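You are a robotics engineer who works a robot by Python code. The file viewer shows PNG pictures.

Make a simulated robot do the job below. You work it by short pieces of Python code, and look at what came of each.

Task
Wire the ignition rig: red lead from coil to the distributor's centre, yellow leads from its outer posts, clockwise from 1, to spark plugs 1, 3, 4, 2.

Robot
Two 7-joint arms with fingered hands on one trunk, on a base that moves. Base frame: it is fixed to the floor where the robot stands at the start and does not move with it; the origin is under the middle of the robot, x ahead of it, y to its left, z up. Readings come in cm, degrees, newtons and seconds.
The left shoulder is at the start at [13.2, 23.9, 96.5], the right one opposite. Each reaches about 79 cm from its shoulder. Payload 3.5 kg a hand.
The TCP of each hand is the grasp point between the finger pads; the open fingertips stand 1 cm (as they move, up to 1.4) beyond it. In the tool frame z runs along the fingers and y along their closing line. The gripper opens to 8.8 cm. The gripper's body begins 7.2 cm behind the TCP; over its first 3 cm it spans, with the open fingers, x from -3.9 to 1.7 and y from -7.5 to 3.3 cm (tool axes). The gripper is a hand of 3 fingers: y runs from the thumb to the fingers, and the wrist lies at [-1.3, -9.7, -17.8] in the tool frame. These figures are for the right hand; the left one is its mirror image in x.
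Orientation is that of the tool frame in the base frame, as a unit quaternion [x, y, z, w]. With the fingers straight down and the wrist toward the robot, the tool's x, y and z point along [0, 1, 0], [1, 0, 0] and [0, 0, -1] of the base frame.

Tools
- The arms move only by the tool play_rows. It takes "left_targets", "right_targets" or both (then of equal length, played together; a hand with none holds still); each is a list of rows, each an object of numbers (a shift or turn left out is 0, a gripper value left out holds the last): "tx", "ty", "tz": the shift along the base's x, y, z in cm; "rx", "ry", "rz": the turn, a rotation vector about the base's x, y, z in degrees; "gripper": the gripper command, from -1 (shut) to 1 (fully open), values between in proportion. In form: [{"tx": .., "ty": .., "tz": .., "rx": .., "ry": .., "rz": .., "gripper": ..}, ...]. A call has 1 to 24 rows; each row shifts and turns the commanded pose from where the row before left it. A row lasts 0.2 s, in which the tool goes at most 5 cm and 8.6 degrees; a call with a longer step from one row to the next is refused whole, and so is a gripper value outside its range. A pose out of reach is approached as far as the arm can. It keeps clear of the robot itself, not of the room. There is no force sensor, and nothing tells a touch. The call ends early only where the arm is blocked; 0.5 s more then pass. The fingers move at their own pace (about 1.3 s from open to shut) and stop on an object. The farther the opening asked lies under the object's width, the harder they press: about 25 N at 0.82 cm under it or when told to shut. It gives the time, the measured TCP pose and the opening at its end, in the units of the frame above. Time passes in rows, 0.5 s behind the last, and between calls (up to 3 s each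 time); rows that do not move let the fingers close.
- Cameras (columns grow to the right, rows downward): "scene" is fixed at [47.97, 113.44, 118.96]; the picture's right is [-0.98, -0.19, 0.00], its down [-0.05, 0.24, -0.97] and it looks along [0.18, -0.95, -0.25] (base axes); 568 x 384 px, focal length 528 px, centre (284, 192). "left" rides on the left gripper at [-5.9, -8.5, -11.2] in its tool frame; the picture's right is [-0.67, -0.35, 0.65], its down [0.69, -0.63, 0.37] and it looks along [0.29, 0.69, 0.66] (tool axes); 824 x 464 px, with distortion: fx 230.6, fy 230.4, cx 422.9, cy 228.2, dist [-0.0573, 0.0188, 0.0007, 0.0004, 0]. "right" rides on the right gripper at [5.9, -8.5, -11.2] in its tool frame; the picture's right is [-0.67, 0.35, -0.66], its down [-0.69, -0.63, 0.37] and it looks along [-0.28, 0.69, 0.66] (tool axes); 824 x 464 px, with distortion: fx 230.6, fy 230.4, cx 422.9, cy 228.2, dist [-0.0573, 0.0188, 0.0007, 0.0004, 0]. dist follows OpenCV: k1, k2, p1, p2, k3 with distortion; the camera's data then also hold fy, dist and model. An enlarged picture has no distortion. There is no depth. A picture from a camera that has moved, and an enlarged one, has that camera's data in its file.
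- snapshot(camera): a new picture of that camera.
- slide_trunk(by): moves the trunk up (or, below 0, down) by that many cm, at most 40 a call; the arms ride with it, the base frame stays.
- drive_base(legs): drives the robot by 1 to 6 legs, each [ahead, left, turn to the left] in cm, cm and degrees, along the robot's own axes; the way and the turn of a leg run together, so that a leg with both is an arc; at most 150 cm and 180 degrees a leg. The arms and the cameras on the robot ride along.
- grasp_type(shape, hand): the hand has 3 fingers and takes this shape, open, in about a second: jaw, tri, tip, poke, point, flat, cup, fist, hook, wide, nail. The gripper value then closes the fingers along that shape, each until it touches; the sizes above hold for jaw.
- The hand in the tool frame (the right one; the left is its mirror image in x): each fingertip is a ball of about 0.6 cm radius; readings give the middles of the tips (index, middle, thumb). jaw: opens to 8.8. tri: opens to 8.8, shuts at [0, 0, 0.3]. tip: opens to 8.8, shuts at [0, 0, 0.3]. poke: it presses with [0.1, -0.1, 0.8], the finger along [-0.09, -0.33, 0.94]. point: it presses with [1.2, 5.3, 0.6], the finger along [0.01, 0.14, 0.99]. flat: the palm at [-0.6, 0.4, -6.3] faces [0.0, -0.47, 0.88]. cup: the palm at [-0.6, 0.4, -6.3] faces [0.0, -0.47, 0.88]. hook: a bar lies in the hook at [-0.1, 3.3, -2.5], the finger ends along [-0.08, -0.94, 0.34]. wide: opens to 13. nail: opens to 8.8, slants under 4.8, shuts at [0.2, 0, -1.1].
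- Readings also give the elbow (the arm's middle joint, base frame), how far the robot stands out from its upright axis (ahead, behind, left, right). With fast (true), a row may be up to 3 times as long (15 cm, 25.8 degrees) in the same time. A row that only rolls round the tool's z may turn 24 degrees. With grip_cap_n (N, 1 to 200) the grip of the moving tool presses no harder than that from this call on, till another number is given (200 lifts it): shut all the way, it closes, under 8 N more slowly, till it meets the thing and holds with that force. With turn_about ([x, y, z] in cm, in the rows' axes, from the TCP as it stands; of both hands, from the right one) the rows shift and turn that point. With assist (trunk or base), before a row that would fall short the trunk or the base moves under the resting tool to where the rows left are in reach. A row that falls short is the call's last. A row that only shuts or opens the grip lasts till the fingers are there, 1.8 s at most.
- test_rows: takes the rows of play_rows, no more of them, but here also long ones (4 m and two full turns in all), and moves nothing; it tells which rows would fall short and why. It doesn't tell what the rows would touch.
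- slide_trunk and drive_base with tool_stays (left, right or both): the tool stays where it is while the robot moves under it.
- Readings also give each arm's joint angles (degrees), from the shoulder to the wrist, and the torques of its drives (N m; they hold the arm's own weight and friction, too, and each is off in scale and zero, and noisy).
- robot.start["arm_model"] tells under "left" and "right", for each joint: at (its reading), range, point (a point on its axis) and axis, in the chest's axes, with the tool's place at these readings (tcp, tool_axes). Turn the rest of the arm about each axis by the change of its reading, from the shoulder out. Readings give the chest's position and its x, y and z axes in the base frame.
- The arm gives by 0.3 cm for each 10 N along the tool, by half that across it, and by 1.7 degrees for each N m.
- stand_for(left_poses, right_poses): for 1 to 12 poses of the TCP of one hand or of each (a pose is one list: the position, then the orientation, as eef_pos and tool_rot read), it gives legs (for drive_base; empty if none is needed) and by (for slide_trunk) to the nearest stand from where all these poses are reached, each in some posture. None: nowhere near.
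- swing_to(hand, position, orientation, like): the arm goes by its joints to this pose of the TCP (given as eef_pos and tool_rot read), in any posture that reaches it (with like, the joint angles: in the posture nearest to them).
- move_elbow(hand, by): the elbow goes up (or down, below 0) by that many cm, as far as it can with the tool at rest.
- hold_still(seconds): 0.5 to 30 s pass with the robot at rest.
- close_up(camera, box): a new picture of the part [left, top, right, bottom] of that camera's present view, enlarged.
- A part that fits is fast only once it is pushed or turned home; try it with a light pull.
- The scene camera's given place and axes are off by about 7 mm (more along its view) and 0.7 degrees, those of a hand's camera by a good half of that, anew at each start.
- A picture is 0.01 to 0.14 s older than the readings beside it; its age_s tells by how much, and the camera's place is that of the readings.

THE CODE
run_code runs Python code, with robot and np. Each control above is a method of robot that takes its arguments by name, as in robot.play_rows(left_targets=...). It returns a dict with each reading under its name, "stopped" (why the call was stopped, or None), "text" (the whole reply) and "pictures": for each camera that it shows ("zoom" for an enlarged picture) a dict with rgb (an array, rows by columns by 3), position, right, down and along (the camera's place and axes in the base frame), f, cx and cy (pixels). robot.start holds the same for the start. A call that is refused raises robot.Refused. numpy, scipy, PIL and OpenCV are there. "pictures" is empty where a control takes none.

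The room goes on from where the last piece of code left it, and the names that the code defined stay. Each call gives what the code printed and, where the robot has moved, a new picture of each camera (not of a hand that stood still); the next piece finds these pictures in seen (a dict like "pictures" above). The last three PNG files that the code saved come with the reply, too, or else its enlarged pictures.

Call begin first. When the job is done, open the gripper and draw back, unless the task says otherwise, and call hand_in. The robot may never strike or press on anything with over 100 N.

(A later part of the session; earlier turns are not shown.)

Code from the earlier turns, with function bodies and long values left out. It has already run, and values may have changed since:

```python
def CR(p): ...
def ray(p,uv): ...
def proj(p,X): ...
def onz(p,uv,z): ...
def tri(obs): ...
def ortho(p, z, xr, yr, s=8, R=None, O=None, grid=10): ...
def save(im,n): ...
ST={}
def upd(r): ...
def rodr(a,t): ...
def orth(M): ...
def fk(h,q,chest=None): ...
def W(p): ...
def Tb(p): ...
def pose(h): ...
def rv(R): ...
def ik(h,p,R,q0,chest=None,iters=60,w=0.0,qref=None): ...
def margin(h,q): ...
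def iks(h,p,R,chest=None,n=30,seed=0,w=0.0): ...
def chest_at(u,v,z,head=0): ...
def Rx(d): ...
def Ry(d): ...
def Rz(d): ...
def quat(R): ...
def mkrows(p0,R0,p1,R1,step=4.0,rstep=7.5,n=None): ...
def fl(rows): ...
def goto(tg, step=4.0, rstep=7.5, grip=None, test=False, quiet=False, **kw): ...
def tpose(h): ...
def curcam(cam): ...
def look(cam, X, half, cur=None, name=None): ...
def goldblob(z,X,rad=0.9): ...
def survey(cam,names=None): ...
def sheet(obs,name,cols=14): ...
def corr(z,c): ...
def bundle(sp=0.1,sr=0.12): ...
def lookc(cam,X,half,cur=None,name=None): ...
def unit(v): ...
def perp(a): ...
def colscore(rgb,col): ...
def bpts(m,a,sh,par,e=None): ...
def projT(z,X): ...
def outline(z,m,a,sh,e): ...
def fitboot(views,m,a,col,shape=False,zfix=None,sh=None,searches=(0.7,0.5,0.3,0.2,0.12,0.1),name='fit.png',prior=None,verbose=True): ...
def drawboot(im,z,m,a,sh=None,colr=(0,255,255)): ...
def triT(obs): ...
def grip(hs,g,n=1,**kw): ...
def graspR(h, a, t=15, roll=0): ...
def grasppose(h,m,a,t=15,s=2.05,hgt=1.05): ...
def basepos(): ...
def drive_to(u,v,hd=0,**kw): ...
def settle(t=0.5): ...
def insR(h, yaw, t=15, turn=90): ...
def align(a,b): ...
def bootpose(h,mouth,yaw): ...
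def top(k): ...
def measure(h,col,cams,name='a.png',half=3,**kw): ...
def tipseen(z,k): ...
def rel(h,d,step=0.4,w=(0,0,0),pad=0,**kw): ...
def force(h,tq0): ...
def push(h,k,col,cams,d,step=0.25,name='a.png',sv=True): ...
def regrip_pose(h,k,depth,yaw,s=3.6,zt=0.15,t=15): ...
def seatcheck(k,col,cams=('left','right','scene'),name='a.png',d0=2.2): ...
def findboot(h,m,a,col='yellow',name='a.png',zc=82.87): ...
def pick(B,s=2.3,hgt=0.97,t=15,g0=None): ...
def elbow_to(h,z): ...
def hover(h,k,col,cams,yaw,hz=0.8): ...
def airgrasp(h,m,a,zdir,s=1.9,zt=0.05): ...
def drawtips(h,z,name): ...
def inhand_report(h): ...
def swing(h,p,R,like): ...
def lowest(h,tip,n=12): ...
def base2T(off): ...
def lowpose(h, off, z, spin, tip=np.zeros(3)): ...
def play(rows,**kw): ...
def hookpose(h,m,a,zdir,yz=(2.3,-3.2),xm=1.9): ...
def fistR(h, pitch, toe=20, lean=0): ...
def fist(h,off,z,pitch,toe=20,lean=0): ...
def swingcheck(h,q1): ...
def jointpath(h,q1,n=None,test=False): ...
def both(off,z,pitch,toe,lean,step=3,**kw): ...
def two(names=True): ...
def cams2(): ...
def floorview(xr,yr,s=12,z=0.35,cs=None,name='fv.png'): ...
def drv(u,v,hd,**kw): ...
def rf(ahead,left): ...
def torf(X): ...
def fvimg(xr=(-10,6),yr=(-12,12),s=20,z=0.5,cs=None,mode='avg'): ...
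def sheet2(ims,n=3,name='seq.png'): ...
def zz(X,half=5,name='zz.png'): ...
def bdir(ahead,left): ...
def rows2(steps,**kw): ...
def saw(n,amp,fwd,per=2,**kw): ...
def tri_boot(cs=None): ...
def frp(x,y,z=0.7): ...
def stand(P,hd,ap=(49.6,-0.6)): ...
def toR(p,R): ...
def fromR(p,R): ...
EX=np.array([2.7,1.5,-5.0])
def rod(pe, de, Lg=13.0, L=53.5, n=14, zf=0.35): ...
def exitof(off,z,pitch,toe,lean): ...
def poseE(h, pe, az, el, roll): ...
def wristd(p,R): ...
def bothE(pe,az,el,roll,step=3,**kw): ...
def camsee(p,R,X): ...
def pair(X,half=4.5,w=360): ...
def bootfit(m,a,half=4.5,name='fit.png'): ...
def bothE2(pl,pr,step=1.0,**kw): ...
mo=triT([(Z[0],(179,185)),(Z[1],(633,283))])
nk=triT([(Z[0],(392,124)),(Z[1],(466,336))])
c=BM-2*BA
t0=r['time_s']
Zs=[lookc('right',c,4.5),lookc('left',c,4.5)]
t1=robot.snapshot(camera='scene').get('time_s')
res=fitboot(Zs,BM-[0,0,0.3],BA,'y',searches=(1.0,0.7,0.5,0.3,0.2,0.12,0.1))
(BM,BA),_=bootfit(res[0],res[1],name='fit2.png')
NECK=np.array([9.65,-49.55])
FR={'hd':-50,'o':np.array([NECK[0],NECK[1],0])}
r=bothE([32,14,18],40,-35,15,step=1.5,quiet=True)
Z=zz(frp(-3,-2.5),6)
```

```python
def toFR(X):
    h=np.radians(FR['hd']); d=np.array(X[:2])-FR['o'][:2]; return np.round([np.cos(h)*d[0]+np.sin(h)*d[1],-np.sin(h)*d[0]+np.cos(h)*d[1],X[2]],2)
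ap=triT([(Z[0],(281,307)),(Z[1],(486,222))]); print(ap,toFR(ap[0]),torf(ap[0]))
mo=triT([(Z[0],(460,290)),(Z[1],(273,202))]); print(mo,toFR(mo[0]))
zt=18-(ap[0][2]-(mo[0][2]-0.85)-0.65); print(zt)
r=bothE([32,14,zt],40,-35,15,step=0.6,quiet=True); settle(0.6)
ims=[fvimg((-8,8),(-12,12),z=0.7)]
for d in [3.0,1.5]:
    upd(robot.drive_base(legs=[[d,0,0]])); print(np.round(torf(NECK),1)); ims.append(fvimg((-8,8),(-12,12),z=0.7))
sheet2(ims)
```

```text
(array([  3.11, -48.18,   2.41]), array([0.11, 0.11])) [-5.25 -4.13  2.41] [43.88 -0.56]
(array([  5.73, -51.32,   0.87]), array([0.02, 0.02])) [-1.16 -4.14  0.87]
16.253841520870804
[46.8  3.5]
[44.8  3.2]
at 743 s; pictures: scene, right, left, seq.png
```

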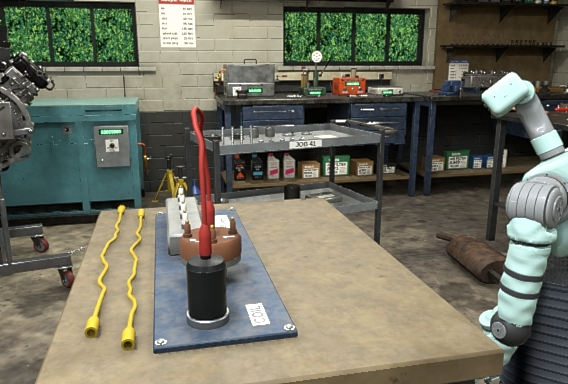

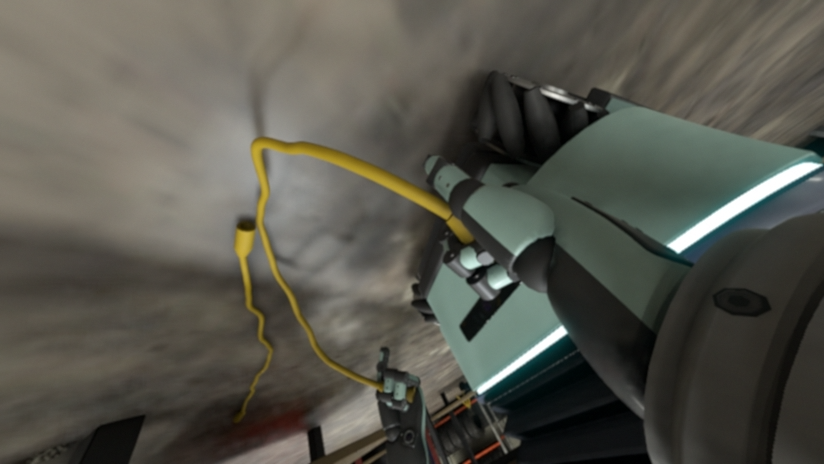

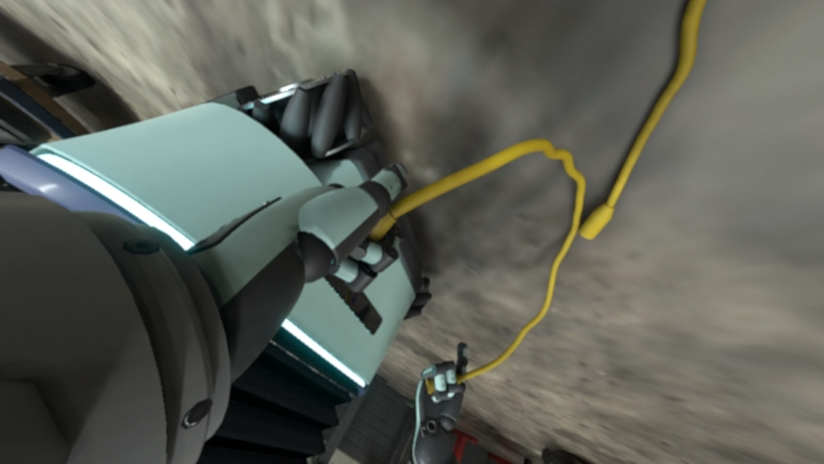

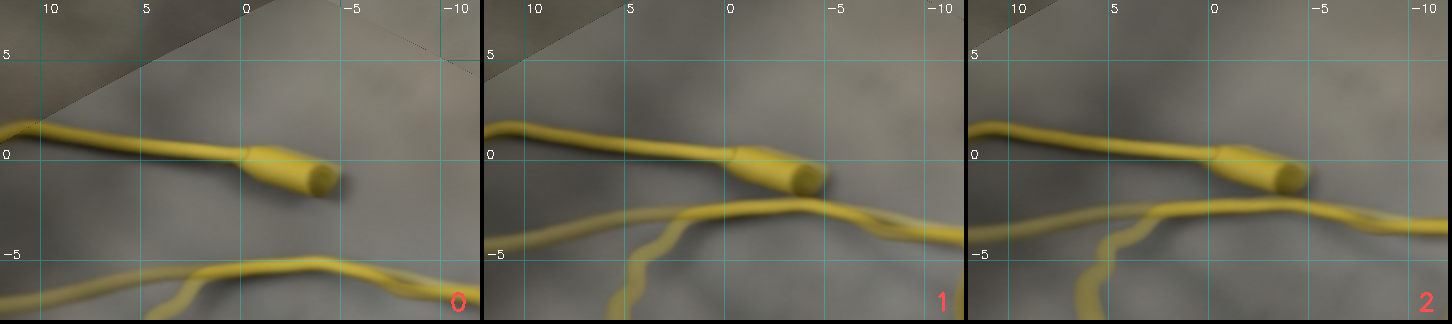

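```python
def orbit(deg,P=None,fwd=0.,lat=0.):
    P=NECK if P is None else P
    c=torf(P); th=np.radians(deg)
    upd(robot.drive_base(legs=[[float(c[1]*th+fwd),float(-c[0]*th+lat),float(deg)]]))
    print('base',np.round(basepos(),1),'neck',np.round(torf(NECK),1))
ims=[]
saw(2,2.5,0.0); ims.append(fvimg((-8,8),(-12,12),z=0.7))
for i in range(2):
    orbit(20); saw(2,2.0,0.0); ims.append(fvimg((-8,8),(-12,12),z=0.7))
sheet2(ims)
```

```text
base [-31.1 -30.3 -29.3] neck [44.9  3.1]
base [-35.4 -45.6  -9.2] neck [45.1  3.3]
at 752 s; pictures: scene, right, left, seq.png
```

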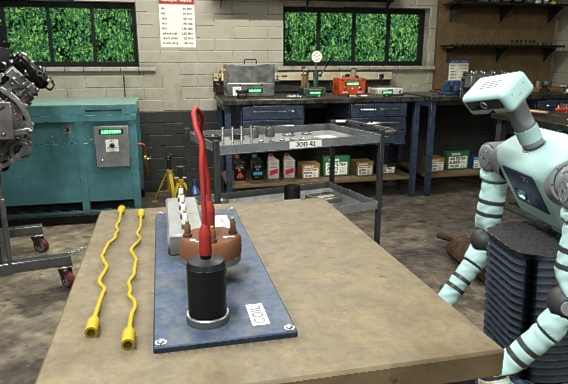

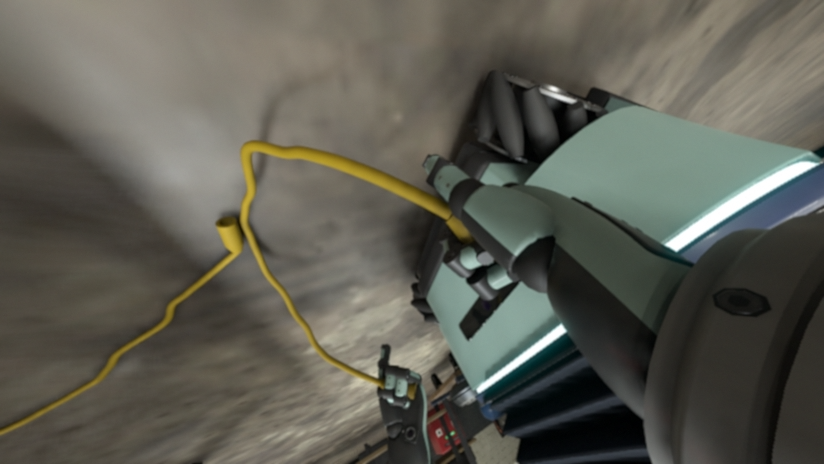

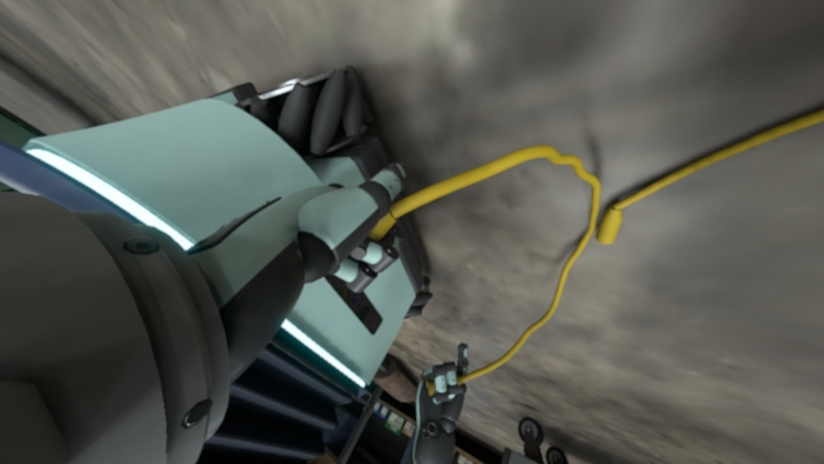

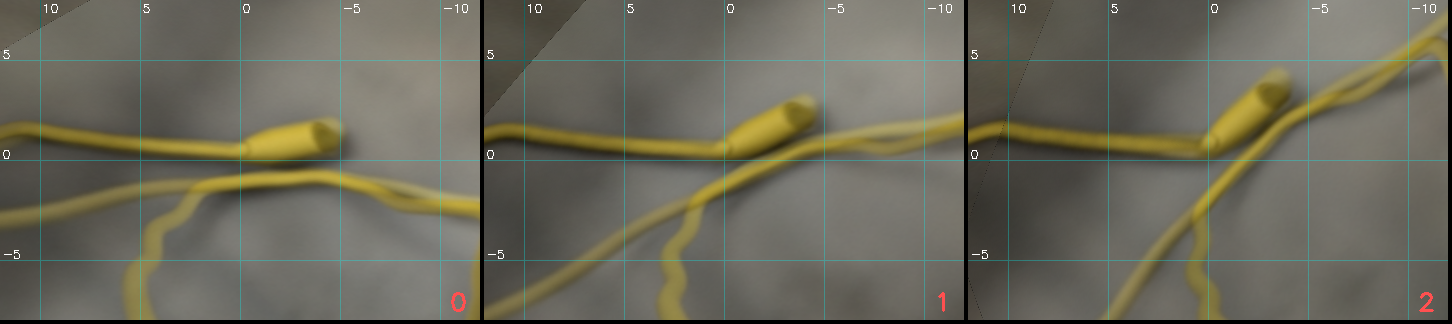

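```python
ims=[]
for i in range(3):
    orbit(22); saw(1,2.0,0.0); ims.append(fvimg((-8,8),(-12,12),z=0.7))
sheet2(ims)
```

```text
base [-33.5 -62.8  12.9] neck [45.   3.3]
base [-25.5 -77.9  34.4] neck [45.1  3.6]
base [-12.4 -89.3  56.4] neck [45.3  3.7]
at 761 s; pictures: scene, right, left, seq.png
```

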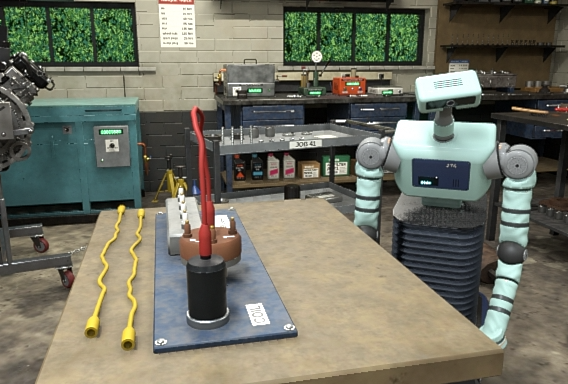

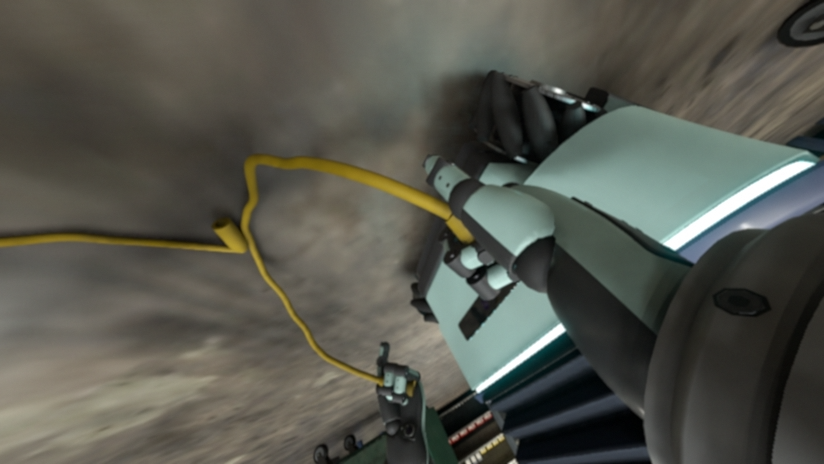

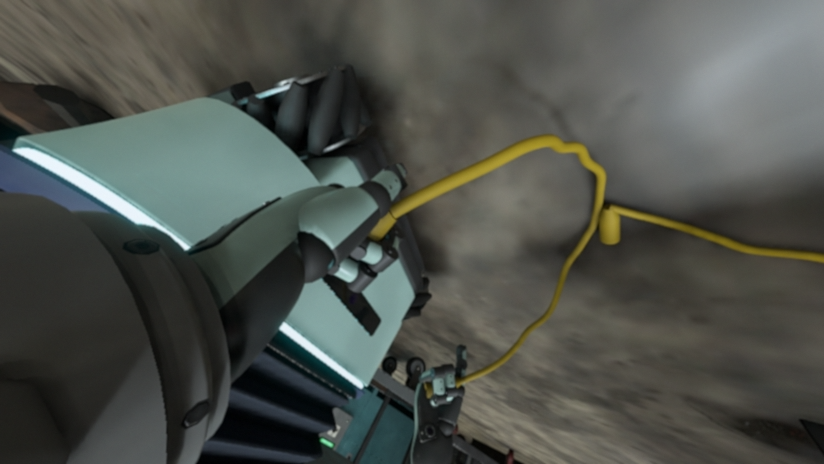

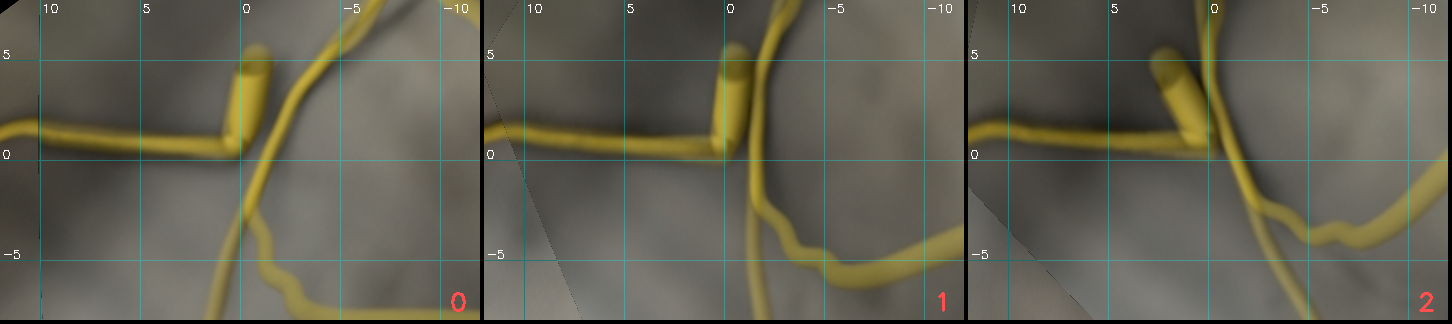

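```python
upd(robot.drive_base(legs=[[-2.5,0,0]]))
r=bothE([32,14,20],40,-35,15,quiet=True)
NECK=frp(0.9,0.2)[:2]; FR={'hd':5,'o':np.array([NECK[0],NECK[1],0])}
stand(frp(5.0,-1.3),5,(44.0,-0.6)); settle(0.8)
BM=frp(3.66,-2.1,0.85); BA=unit(BM-frp(0,0,0.85))
save(fvimg((-4,12),(-12,12),s=25,z=0.7),'fv.png')
Z=zz(frp(2.5,0),5)
```

```text
base [-28.4 -54.6   4.7] None
target in robot frame [44.5 -0.9]
at 767 s; pictures: scene, right, left, fv.png, zz.png
```

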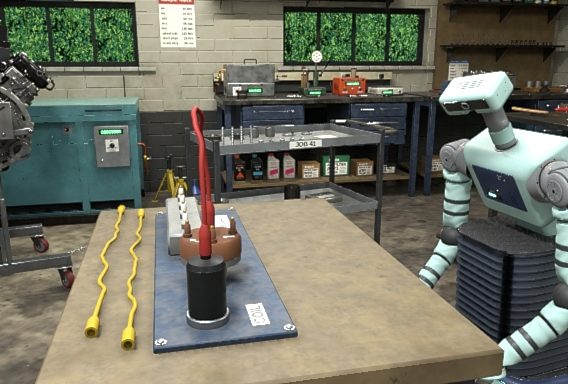

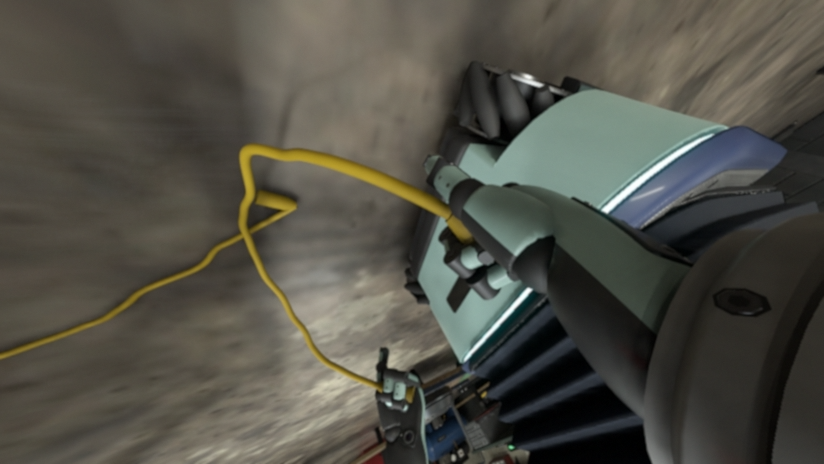

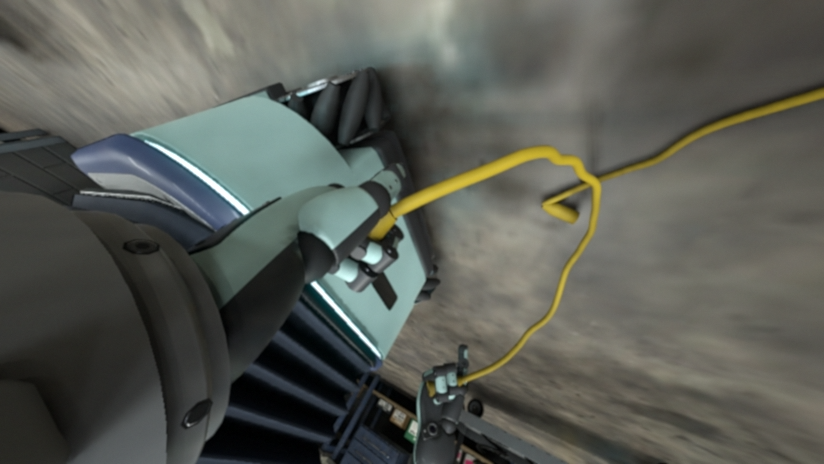

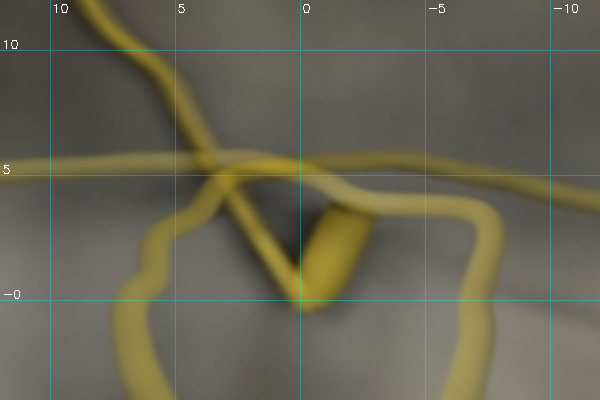

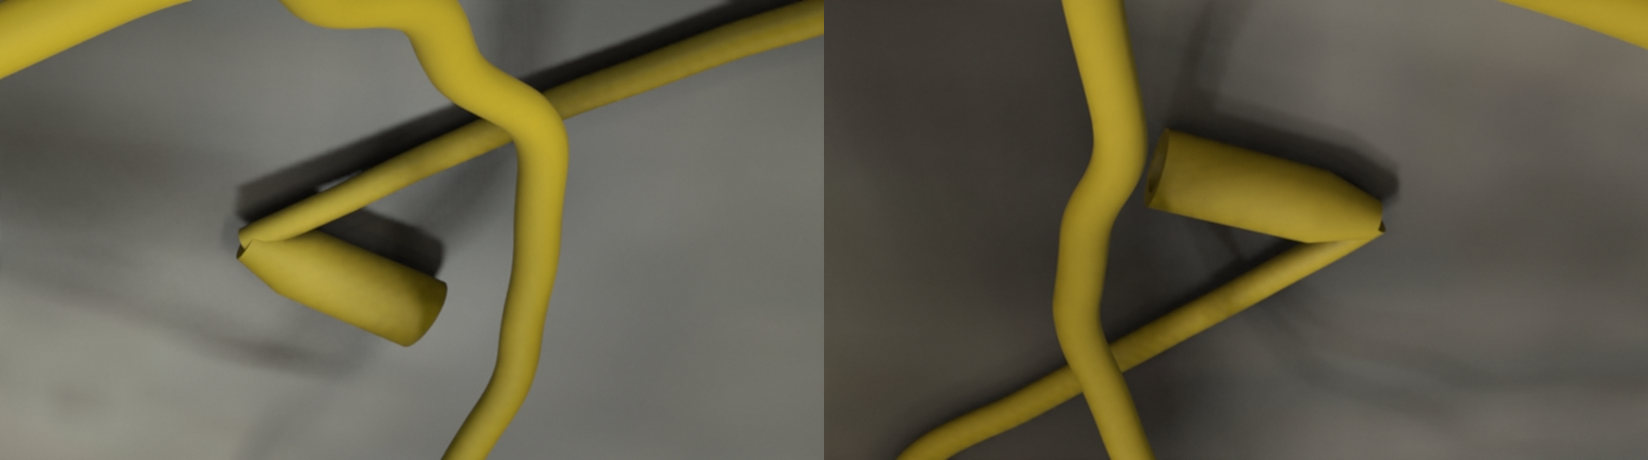

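```python
ap=triT([(Z[0],(512,375)),(Z[1],(256,315))]); mo=triT([(Z[0],(426,314)),(Z[1],(333,168))]); nk=triT([(Z[0],(246,245)),(Z[1],(557,220))])
print(toFR(ap[0]),toFR(mo[0]),toFR(nk[0]),ap[1],mo[1],nk[1])
dx=toFR(mo[0])[0]+1.3-toFR(ap[0])[0]; dy=toFR(mo[0])[1]+0.7-toFR(ap[0])[1]; print(dx,dy)
upd(robot.drive_base(legs=[[float(dx),float(dy),0]])); settle(0.5)
BM,BA=mo[0],unit(mo[0]-nk[0])
ims=[]
for z,el in [(16.2,-35),(15.2,-36),(14.4,-37)]:
    r=bothE([32,14,z],40,el,16,step=0.8,quiet=True); settle(0.5)
    ims.append(pair(frp(2.6,0),4.2))
sheet2(ims,2)
```

```text
[ 4.98 -0.91  4.01] [ 3.57 -2.04  0.84] [-0.33 -0.35  0.92] [0.16 0.16] [0.17 0.17] [0.2 0.2]
-0.11000000000000032 -0.43000000000000005
at 773 s; pictures: scene, right, left, seq.png
```

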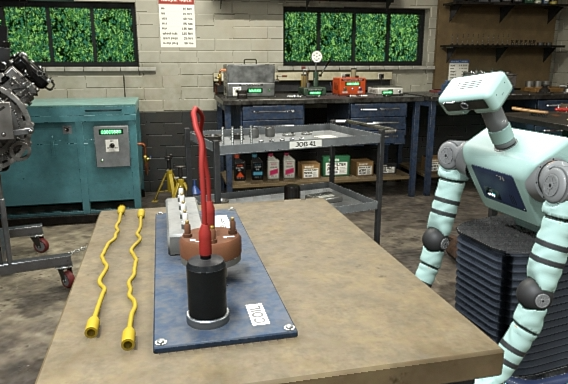

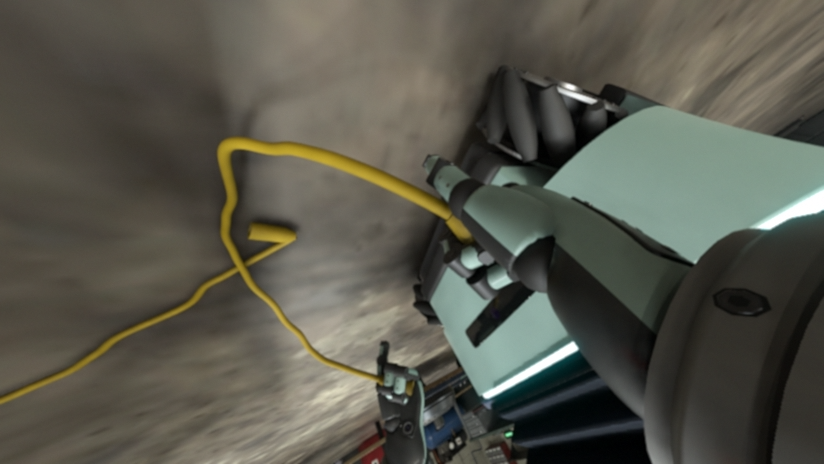

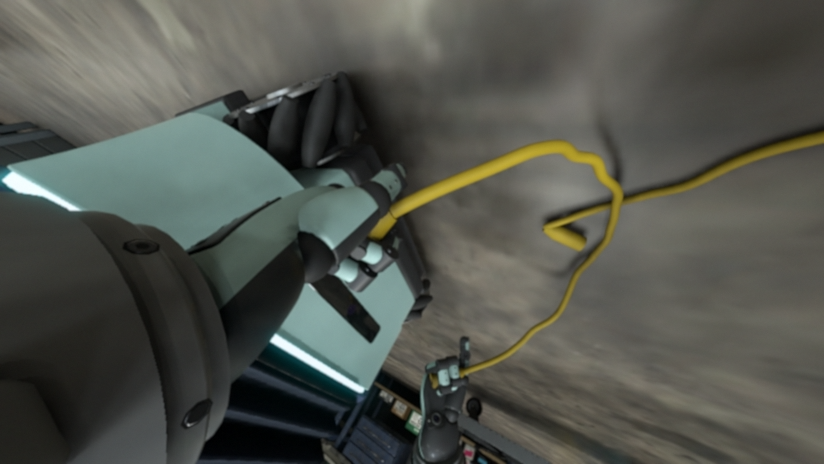

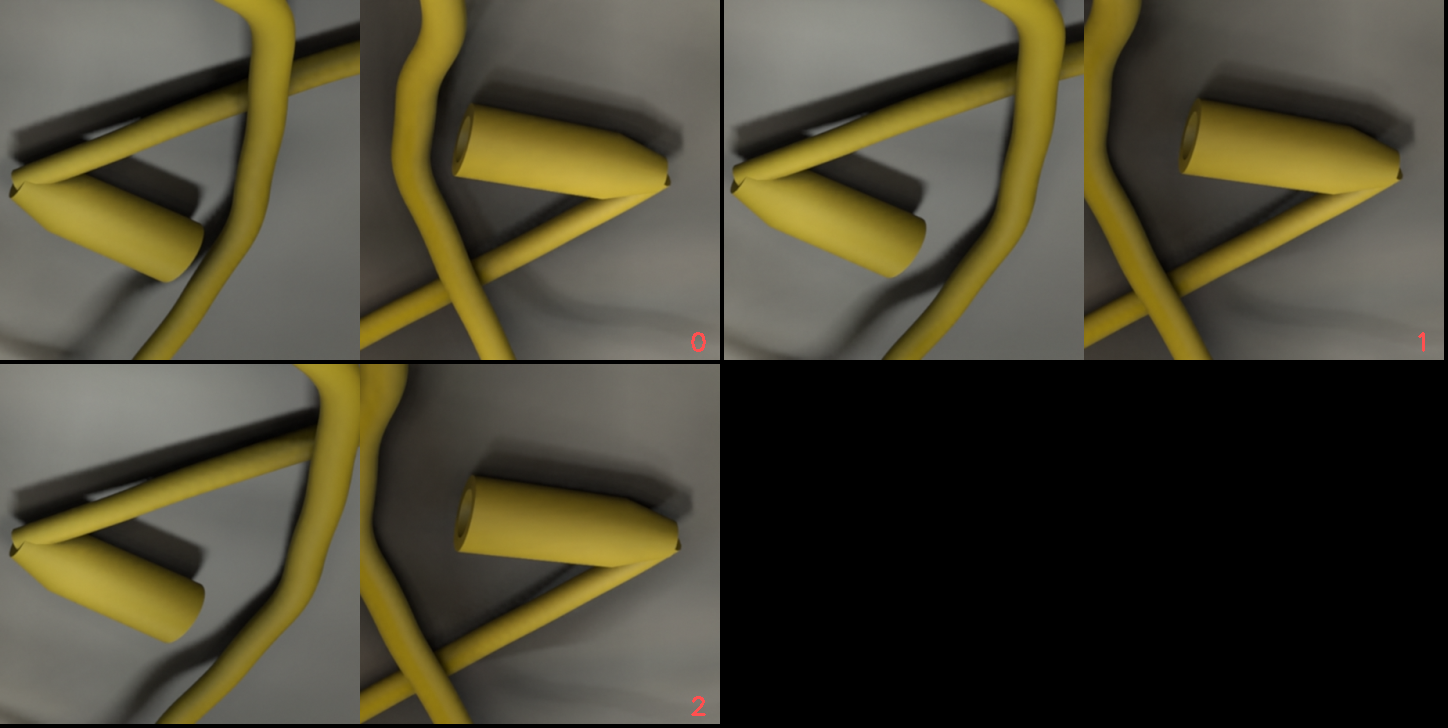

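```python
res=[]
for x in [30,32]:
  for y in [13,14]:
    for az in [40,55]:
      for el in [-35,-45,-55]:
        best=None
        for roll in range(-10,51,5):
            for z in np.arange(9,26,0.25):
                if wristd(*poseE('right',[x,-y,z],az,el,roll))<58.8:
                    if best is None or z<best[0]: best=(z,roll)
                    break
        p,R=poseE('right',[x,-y,best[0]],az,el,best[1])
        P,F=rod(np.array([x,-y,best[0]]),R[:,0],20,58.5,n=10)
        res.append((round(F,1),x,y,az,el,best,np.round(P[-1],1),np.round(P[-3:-1,2],2),np.round(p,1)))
for r_ in sorted(res,key=lambda t:-t[0])[:16]: print(r_)
print(ST['left_joint angles'],ST['right_joint angles'])
```

```text
(np.float64(60.2), 30, 13, 55, -55, (np.float64(17.0), 15), array([40.9,  0. ,  0.1]), array([0.79, 0.28]), array([32.5, -7.8, 18.3]))
(np.float64(56.7), 30, 14, 55, -55, (np.float64(17.0), 15), array([39.9, -0. ,  0.1]), array([0.78, 0.28]), array([32.5, -8.8, 18.3]))
(np.float64(55.5), 30, 13, 55, -45, (np.float64(15.0), 10), array([42.9, -0. ,  0.2]), array([0.68, 0.27]), array([32.1, -7.5, 15.5]))
(np.float64(55.3), 32, 13, 55, -55, (np.float64(17.5), 15), array([42.3,  0. ,  0.1]), array([0.86, 0.3 ]), array([34.5, -7.8, 18.8]))
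(np.float64(53.2), 30, 14, 55, -45, (np.float64(15.0), 10), array([42. , -0.1,  0.2]), array([0.66, 0.27]), array([32.1, -8.5, 15.5]))
(np.float64(51.5), 32, 13, 55, -45, (np.float64(15.5), 15), array([44.3, -0. ,  0.2]), array([0.74, 0.29]), array([34.4, -7.7, 16.3]))
(np.float64(50.5), 32, 14, 55, -55, (np.float64(17.5), 15), array([41.2, -0. ,  0.1]), array([0.85, 0.3 ]), array([34.5, -8.8, 18.8]))
(np.float64(48.6), 32, 14, 55, -45, (np.float64(15.5), 10), array([43.5, -0.1,  0.2]), array([0.72, 0.29]), array([34.1, -8.5, 16. ]))
(np.float64(44.7), 30, 13, 55, -35, (np.float64(13.5), 10), array([43.9, -0.1,  0.2]), array([0.66, 0.29]), array([32. , -7.5, 13.4]))
(np.float64(44.6), 30, 14, 55, -35, (np.float64(13.25), 15), array([43.4, -0.1,  0.2]), array([0.62, 0.29]), array([32.3, -8.6, 13.5]))
(np.float64(42.9), 32, 13, 55, -35, (np.float64(13.75), 15), array([45.7, -0.1,  0.2]), array([0.69, 0.3 ]), array([34.3, -7.6, 14. ]))
(np.float64(40.9), 30, 13, 40, -55, (np.float64(17.75), 20), array([41.2,  0.1,  0.1]), array([1.  , 0.35]), array([31.4, -7.5, 19.3]))
(np.float64(40.4), 32, 14, 55, -35, (np.float64(13.75), 15), array([44.9, -0.1,  0.2]), array([0.67, 0.3 ]), array([34.3, -8.6, 14. ]))
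(np.float64(39.0), 30, 13, 40, -45, (np.float64(15.5), 20), array([43.6,  0. ,  0.2]), array([0.86, 0.33]), array([31.2, -7.4, 16.6]))
(np.float64(35.7), 30, 14, 40, -45, (np.float64(15.5), 15), array([42.8, -0. ,  0.2]), array([0.85, 0.34]), array([30.9, -8.3, 16.3]))
(np.float64(35.5), 30, 14, 40, -55, (np.float64(17.75), 20), array([40.2,  0. ,  0.2]), array([1.01, 0.37]), array([31.4, -8.5, 19.3]))
[39.1, 4.7, -5.9, 20.4, 79.7, -60.2, 116.9] [39.3, 4.1, -3.6, 20.1, 77.4, -60.2, 117.1]
at 773 s; pictures: none, as the robot has not moved
```

```python
r=bothE([32,13.5,15.6],55,-45,13,test=True,quiet=True)
ims=[]
if 'every row' in r['text']:
    for pe,az,el in [([32,13.7,15.0],48,-41),([32,13.5,15.6],55,-45)]:
        r=bothE(pe,az,el,14,step=0.8,rstep=3,quiet=True); settle(0.5)
        ims.append(pair(frp(2.6,0),4.2))
    (BM,BA),_=bootfit(BM,BA)
    sheet2(ims,2)
```

```text
every row is in reach
left fingertips at the last pose, as now bent (base frame): [[17.7, -34.1, 18.4], [17.3, -35.1, 19.5], [16.0, -35.5, 13.0]]
right fingertips at the last pose, as now bent (base frame): [[29.9, -56.7, 18.3], [29.0, -56.6, 19.5], [28.6, -57.3, 12.4]]
mouth [ 14.12 -51.69   1.06] axis [0.937, -0.349, 0.007] n [64, 70] med 0.014 sd [0.004, 0.005, 0.006, 0.003, 0.003]
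at 776 s; pictures: scene, right, left, fit.png, seq.png
```

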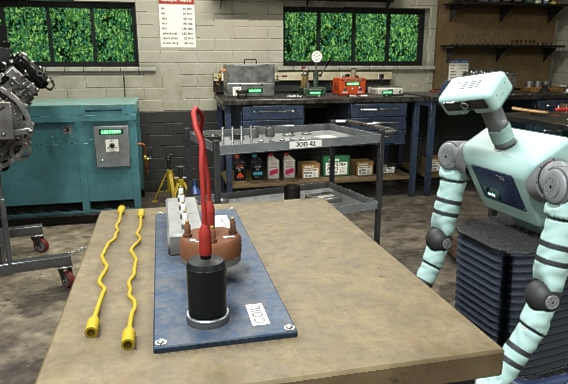

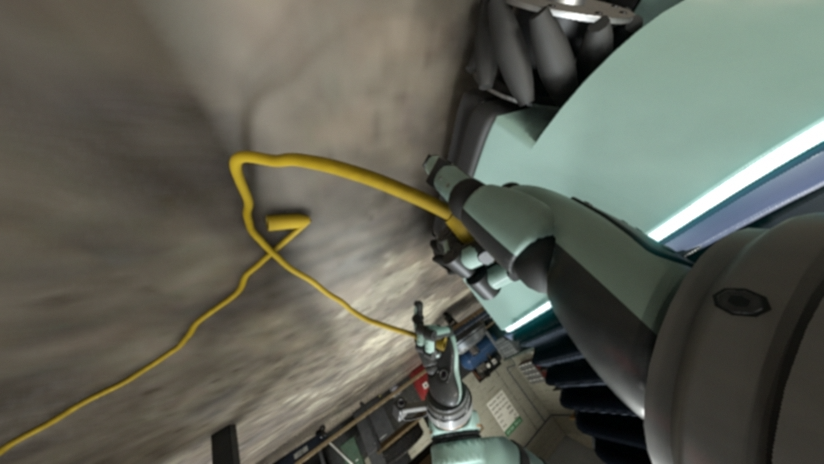

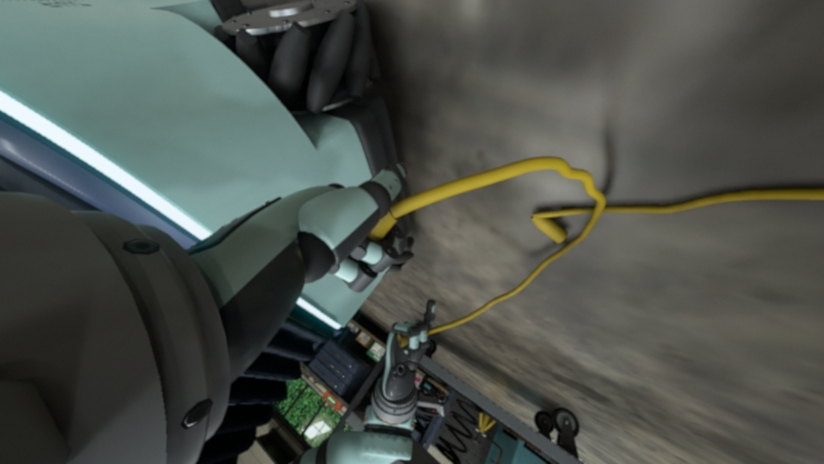

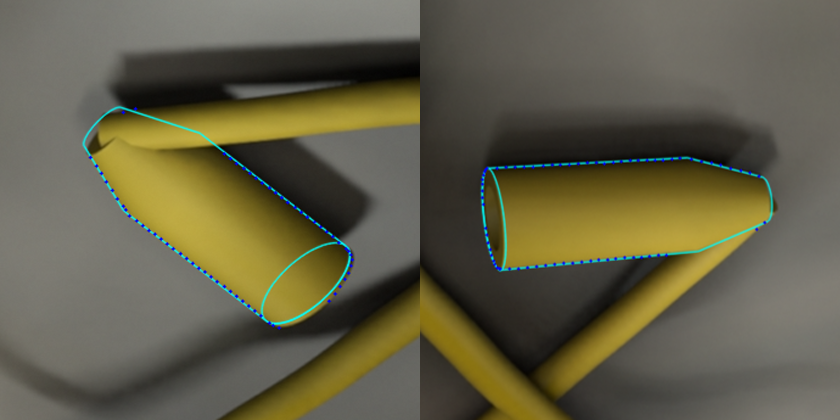

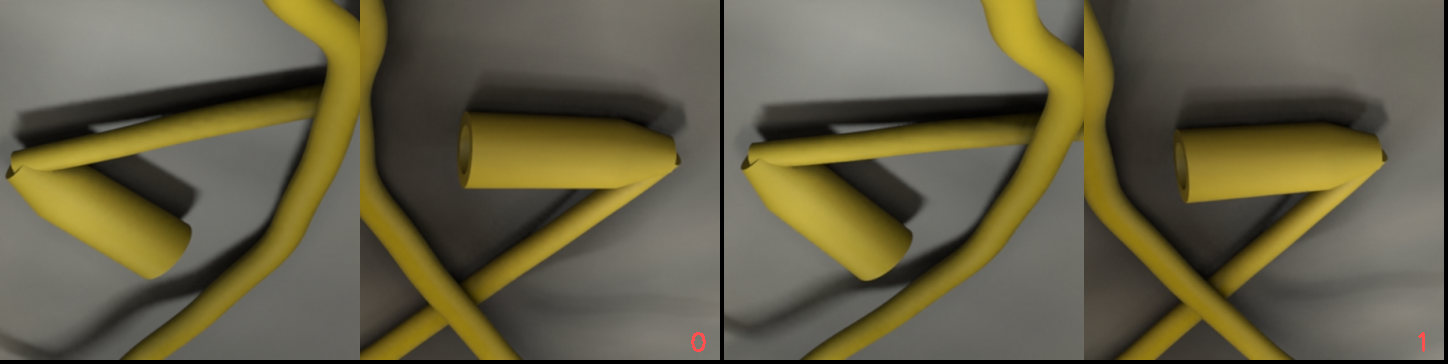

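```python
ims=[]
for leg in [[-1.0,0.5,0],[-0.8,0.3,0],[-0.7,0,0],[-0.7,0,0]]:
    upd(robot.drive_base(legs=[leg])); print(np.round(torf(NECK),1)); ims.append(pair(frp(2.4,0),4.0))
sheet2(ims,2)
```

```text
[40.5 -0.3]
[41.3 -0.3]
[42.4 -0.1]
[42.5 -0.9]
at 781 s; pictures: scene, right, left, seq.png
```

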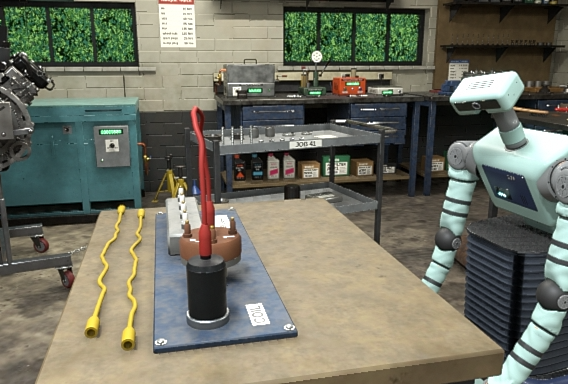

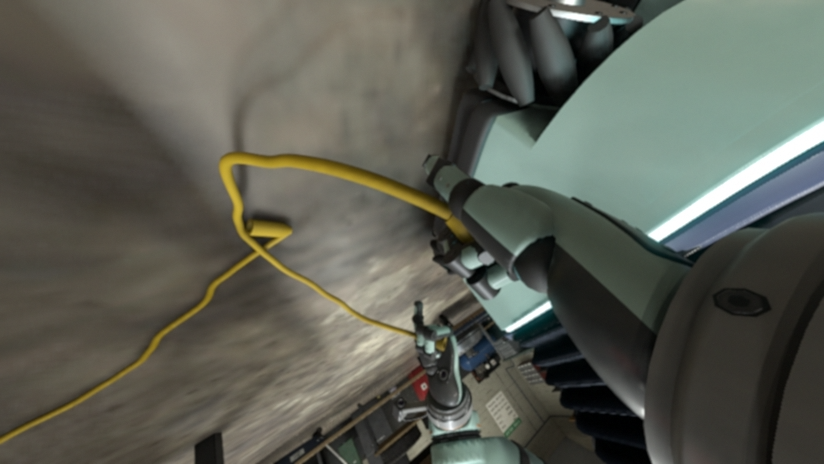

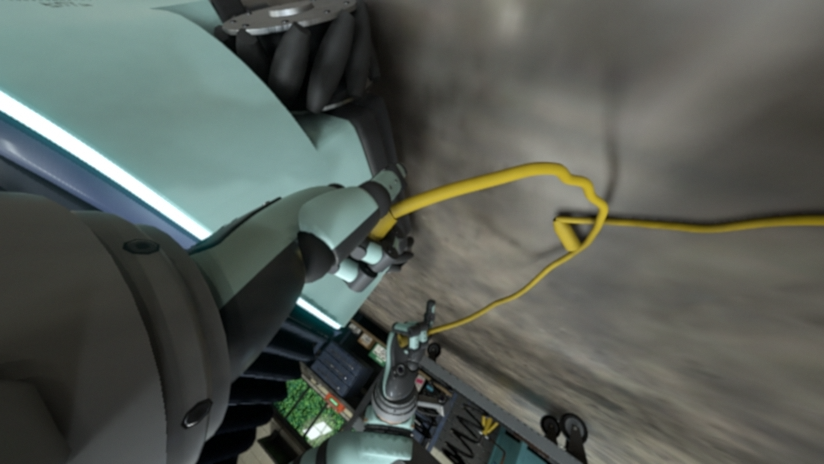

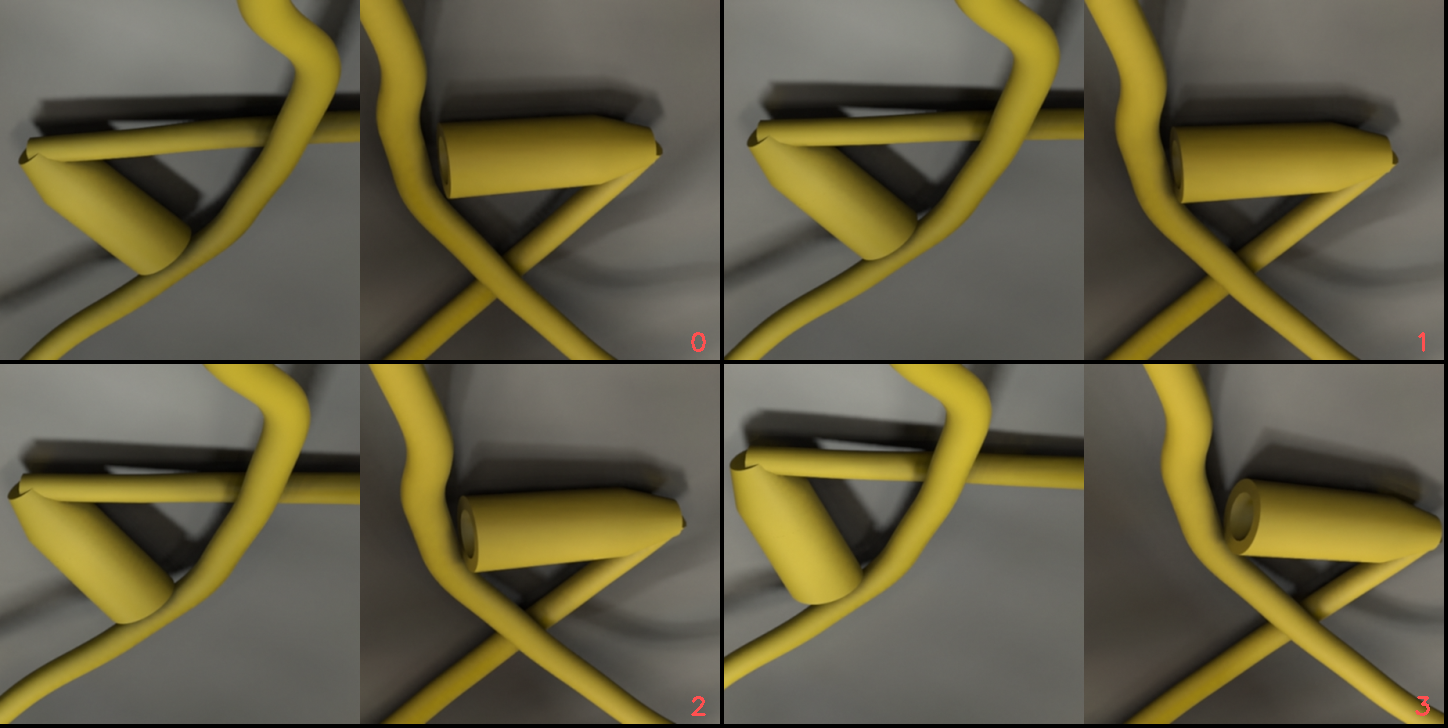

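```python
Z=zz(frp(1.5,0.7),4.5)
BM=frp(2.2,-1.9,1.1); BA=unit(BM-frp(-0.8,1.1,1.0))
(BM,BA),_=bootfit(BM,BA); print(toFR(BM),toFR(BM-4.23*BA))
```

```text
mouth [ 13.   -51.87   1.08] axis [0.768, -0.637, 0.07] n [50, 47] med 0.013 sd [0.007, 0.01, 0.012, 0.004, 0.006] 
[ 2.46 -1.99  1.08] [-0.54  0.98  0.78]
at 781 s; pictures: zz.png, fit.png
```

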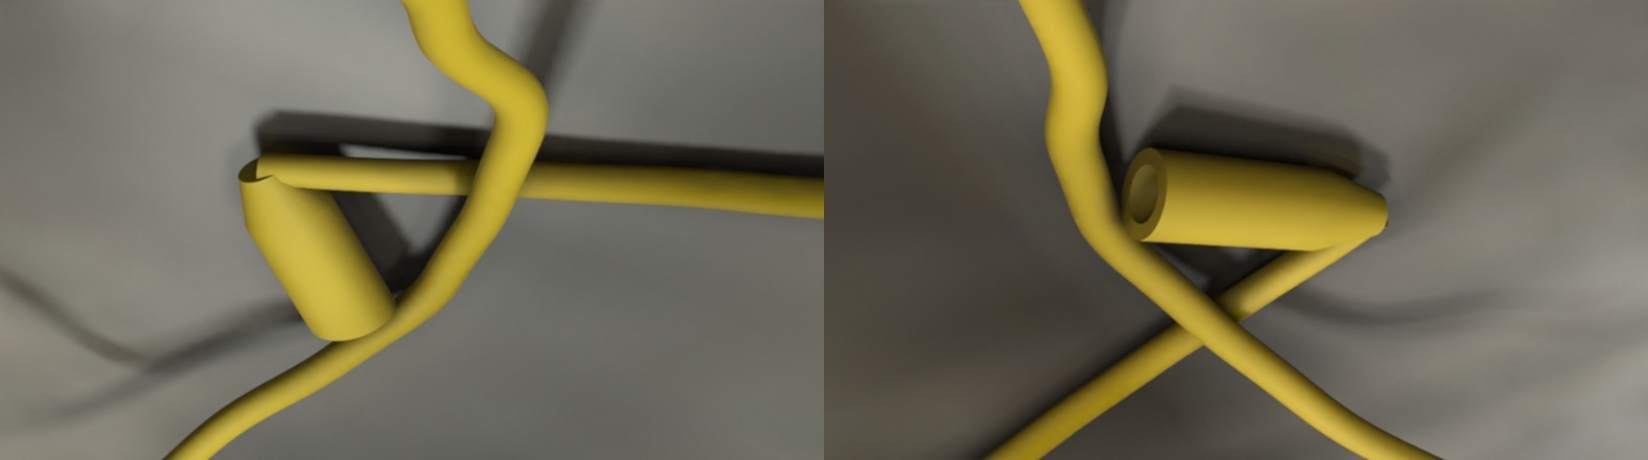

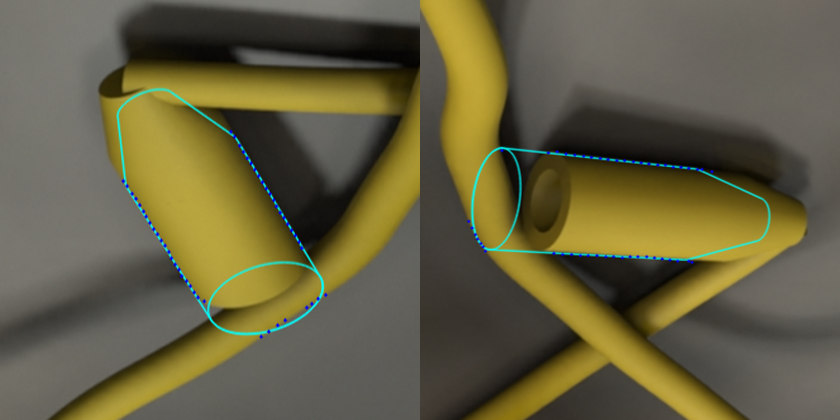

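```python
BM=frp(2.1,-1.6,1.1); BA=unit(BM-frp(-0.9,1.3,0.8))
ims=[]
rows2([[0.5,0],[0.5,0],[0,0]]); ims.append(pair(frp(1.2,0.7),4.0))
rows2([[0.5,0],[0.5,0],[0,0]]); ims.append(pair(frp(1.2,0.7),4.0))
r=bothE2(([33.5,13.5,16.6],58,-50,14),([33.5,13.5,17.0],55,-42,14),rstep=3,quiet=True); settle(0.5); ims.append(pair(frp(1.2,0.7),4.0))
sheet2(ims,2)
```

```text
at 784 s; pictures: scene, right, left, seq.png
```

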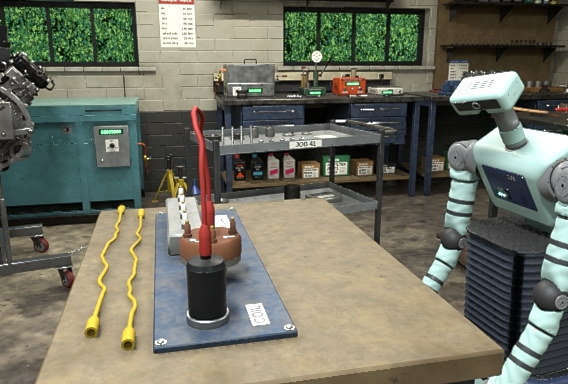

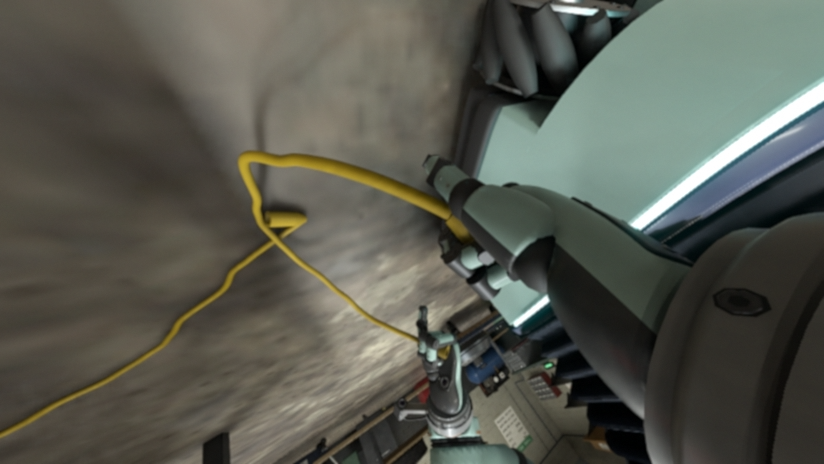

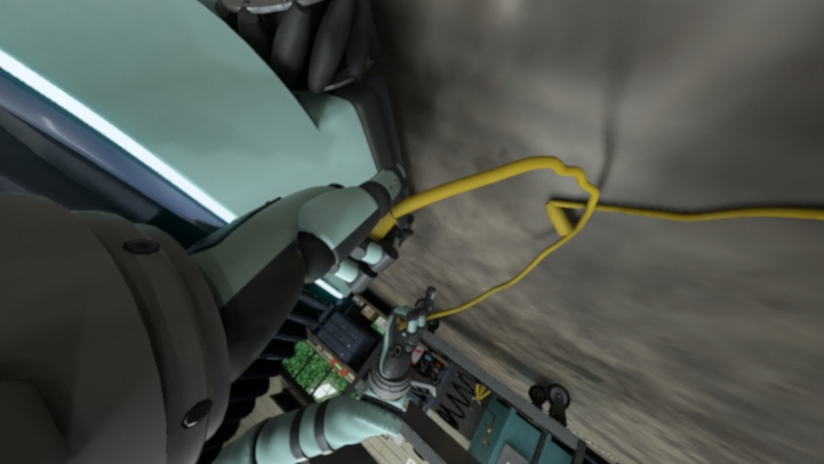

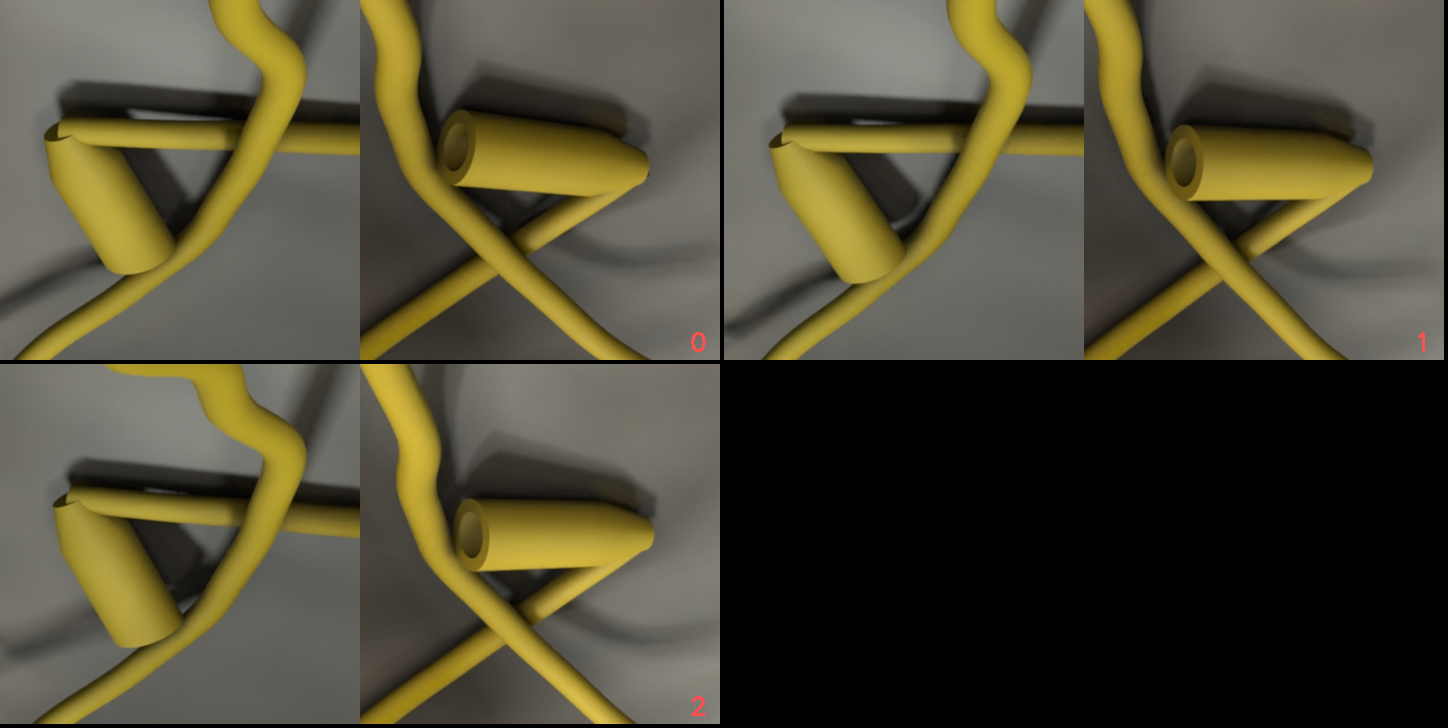

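```python
Z=zz(frp(1.3,0.3),3.2)
```

```text
at 784 s; pictures: zz.png
```

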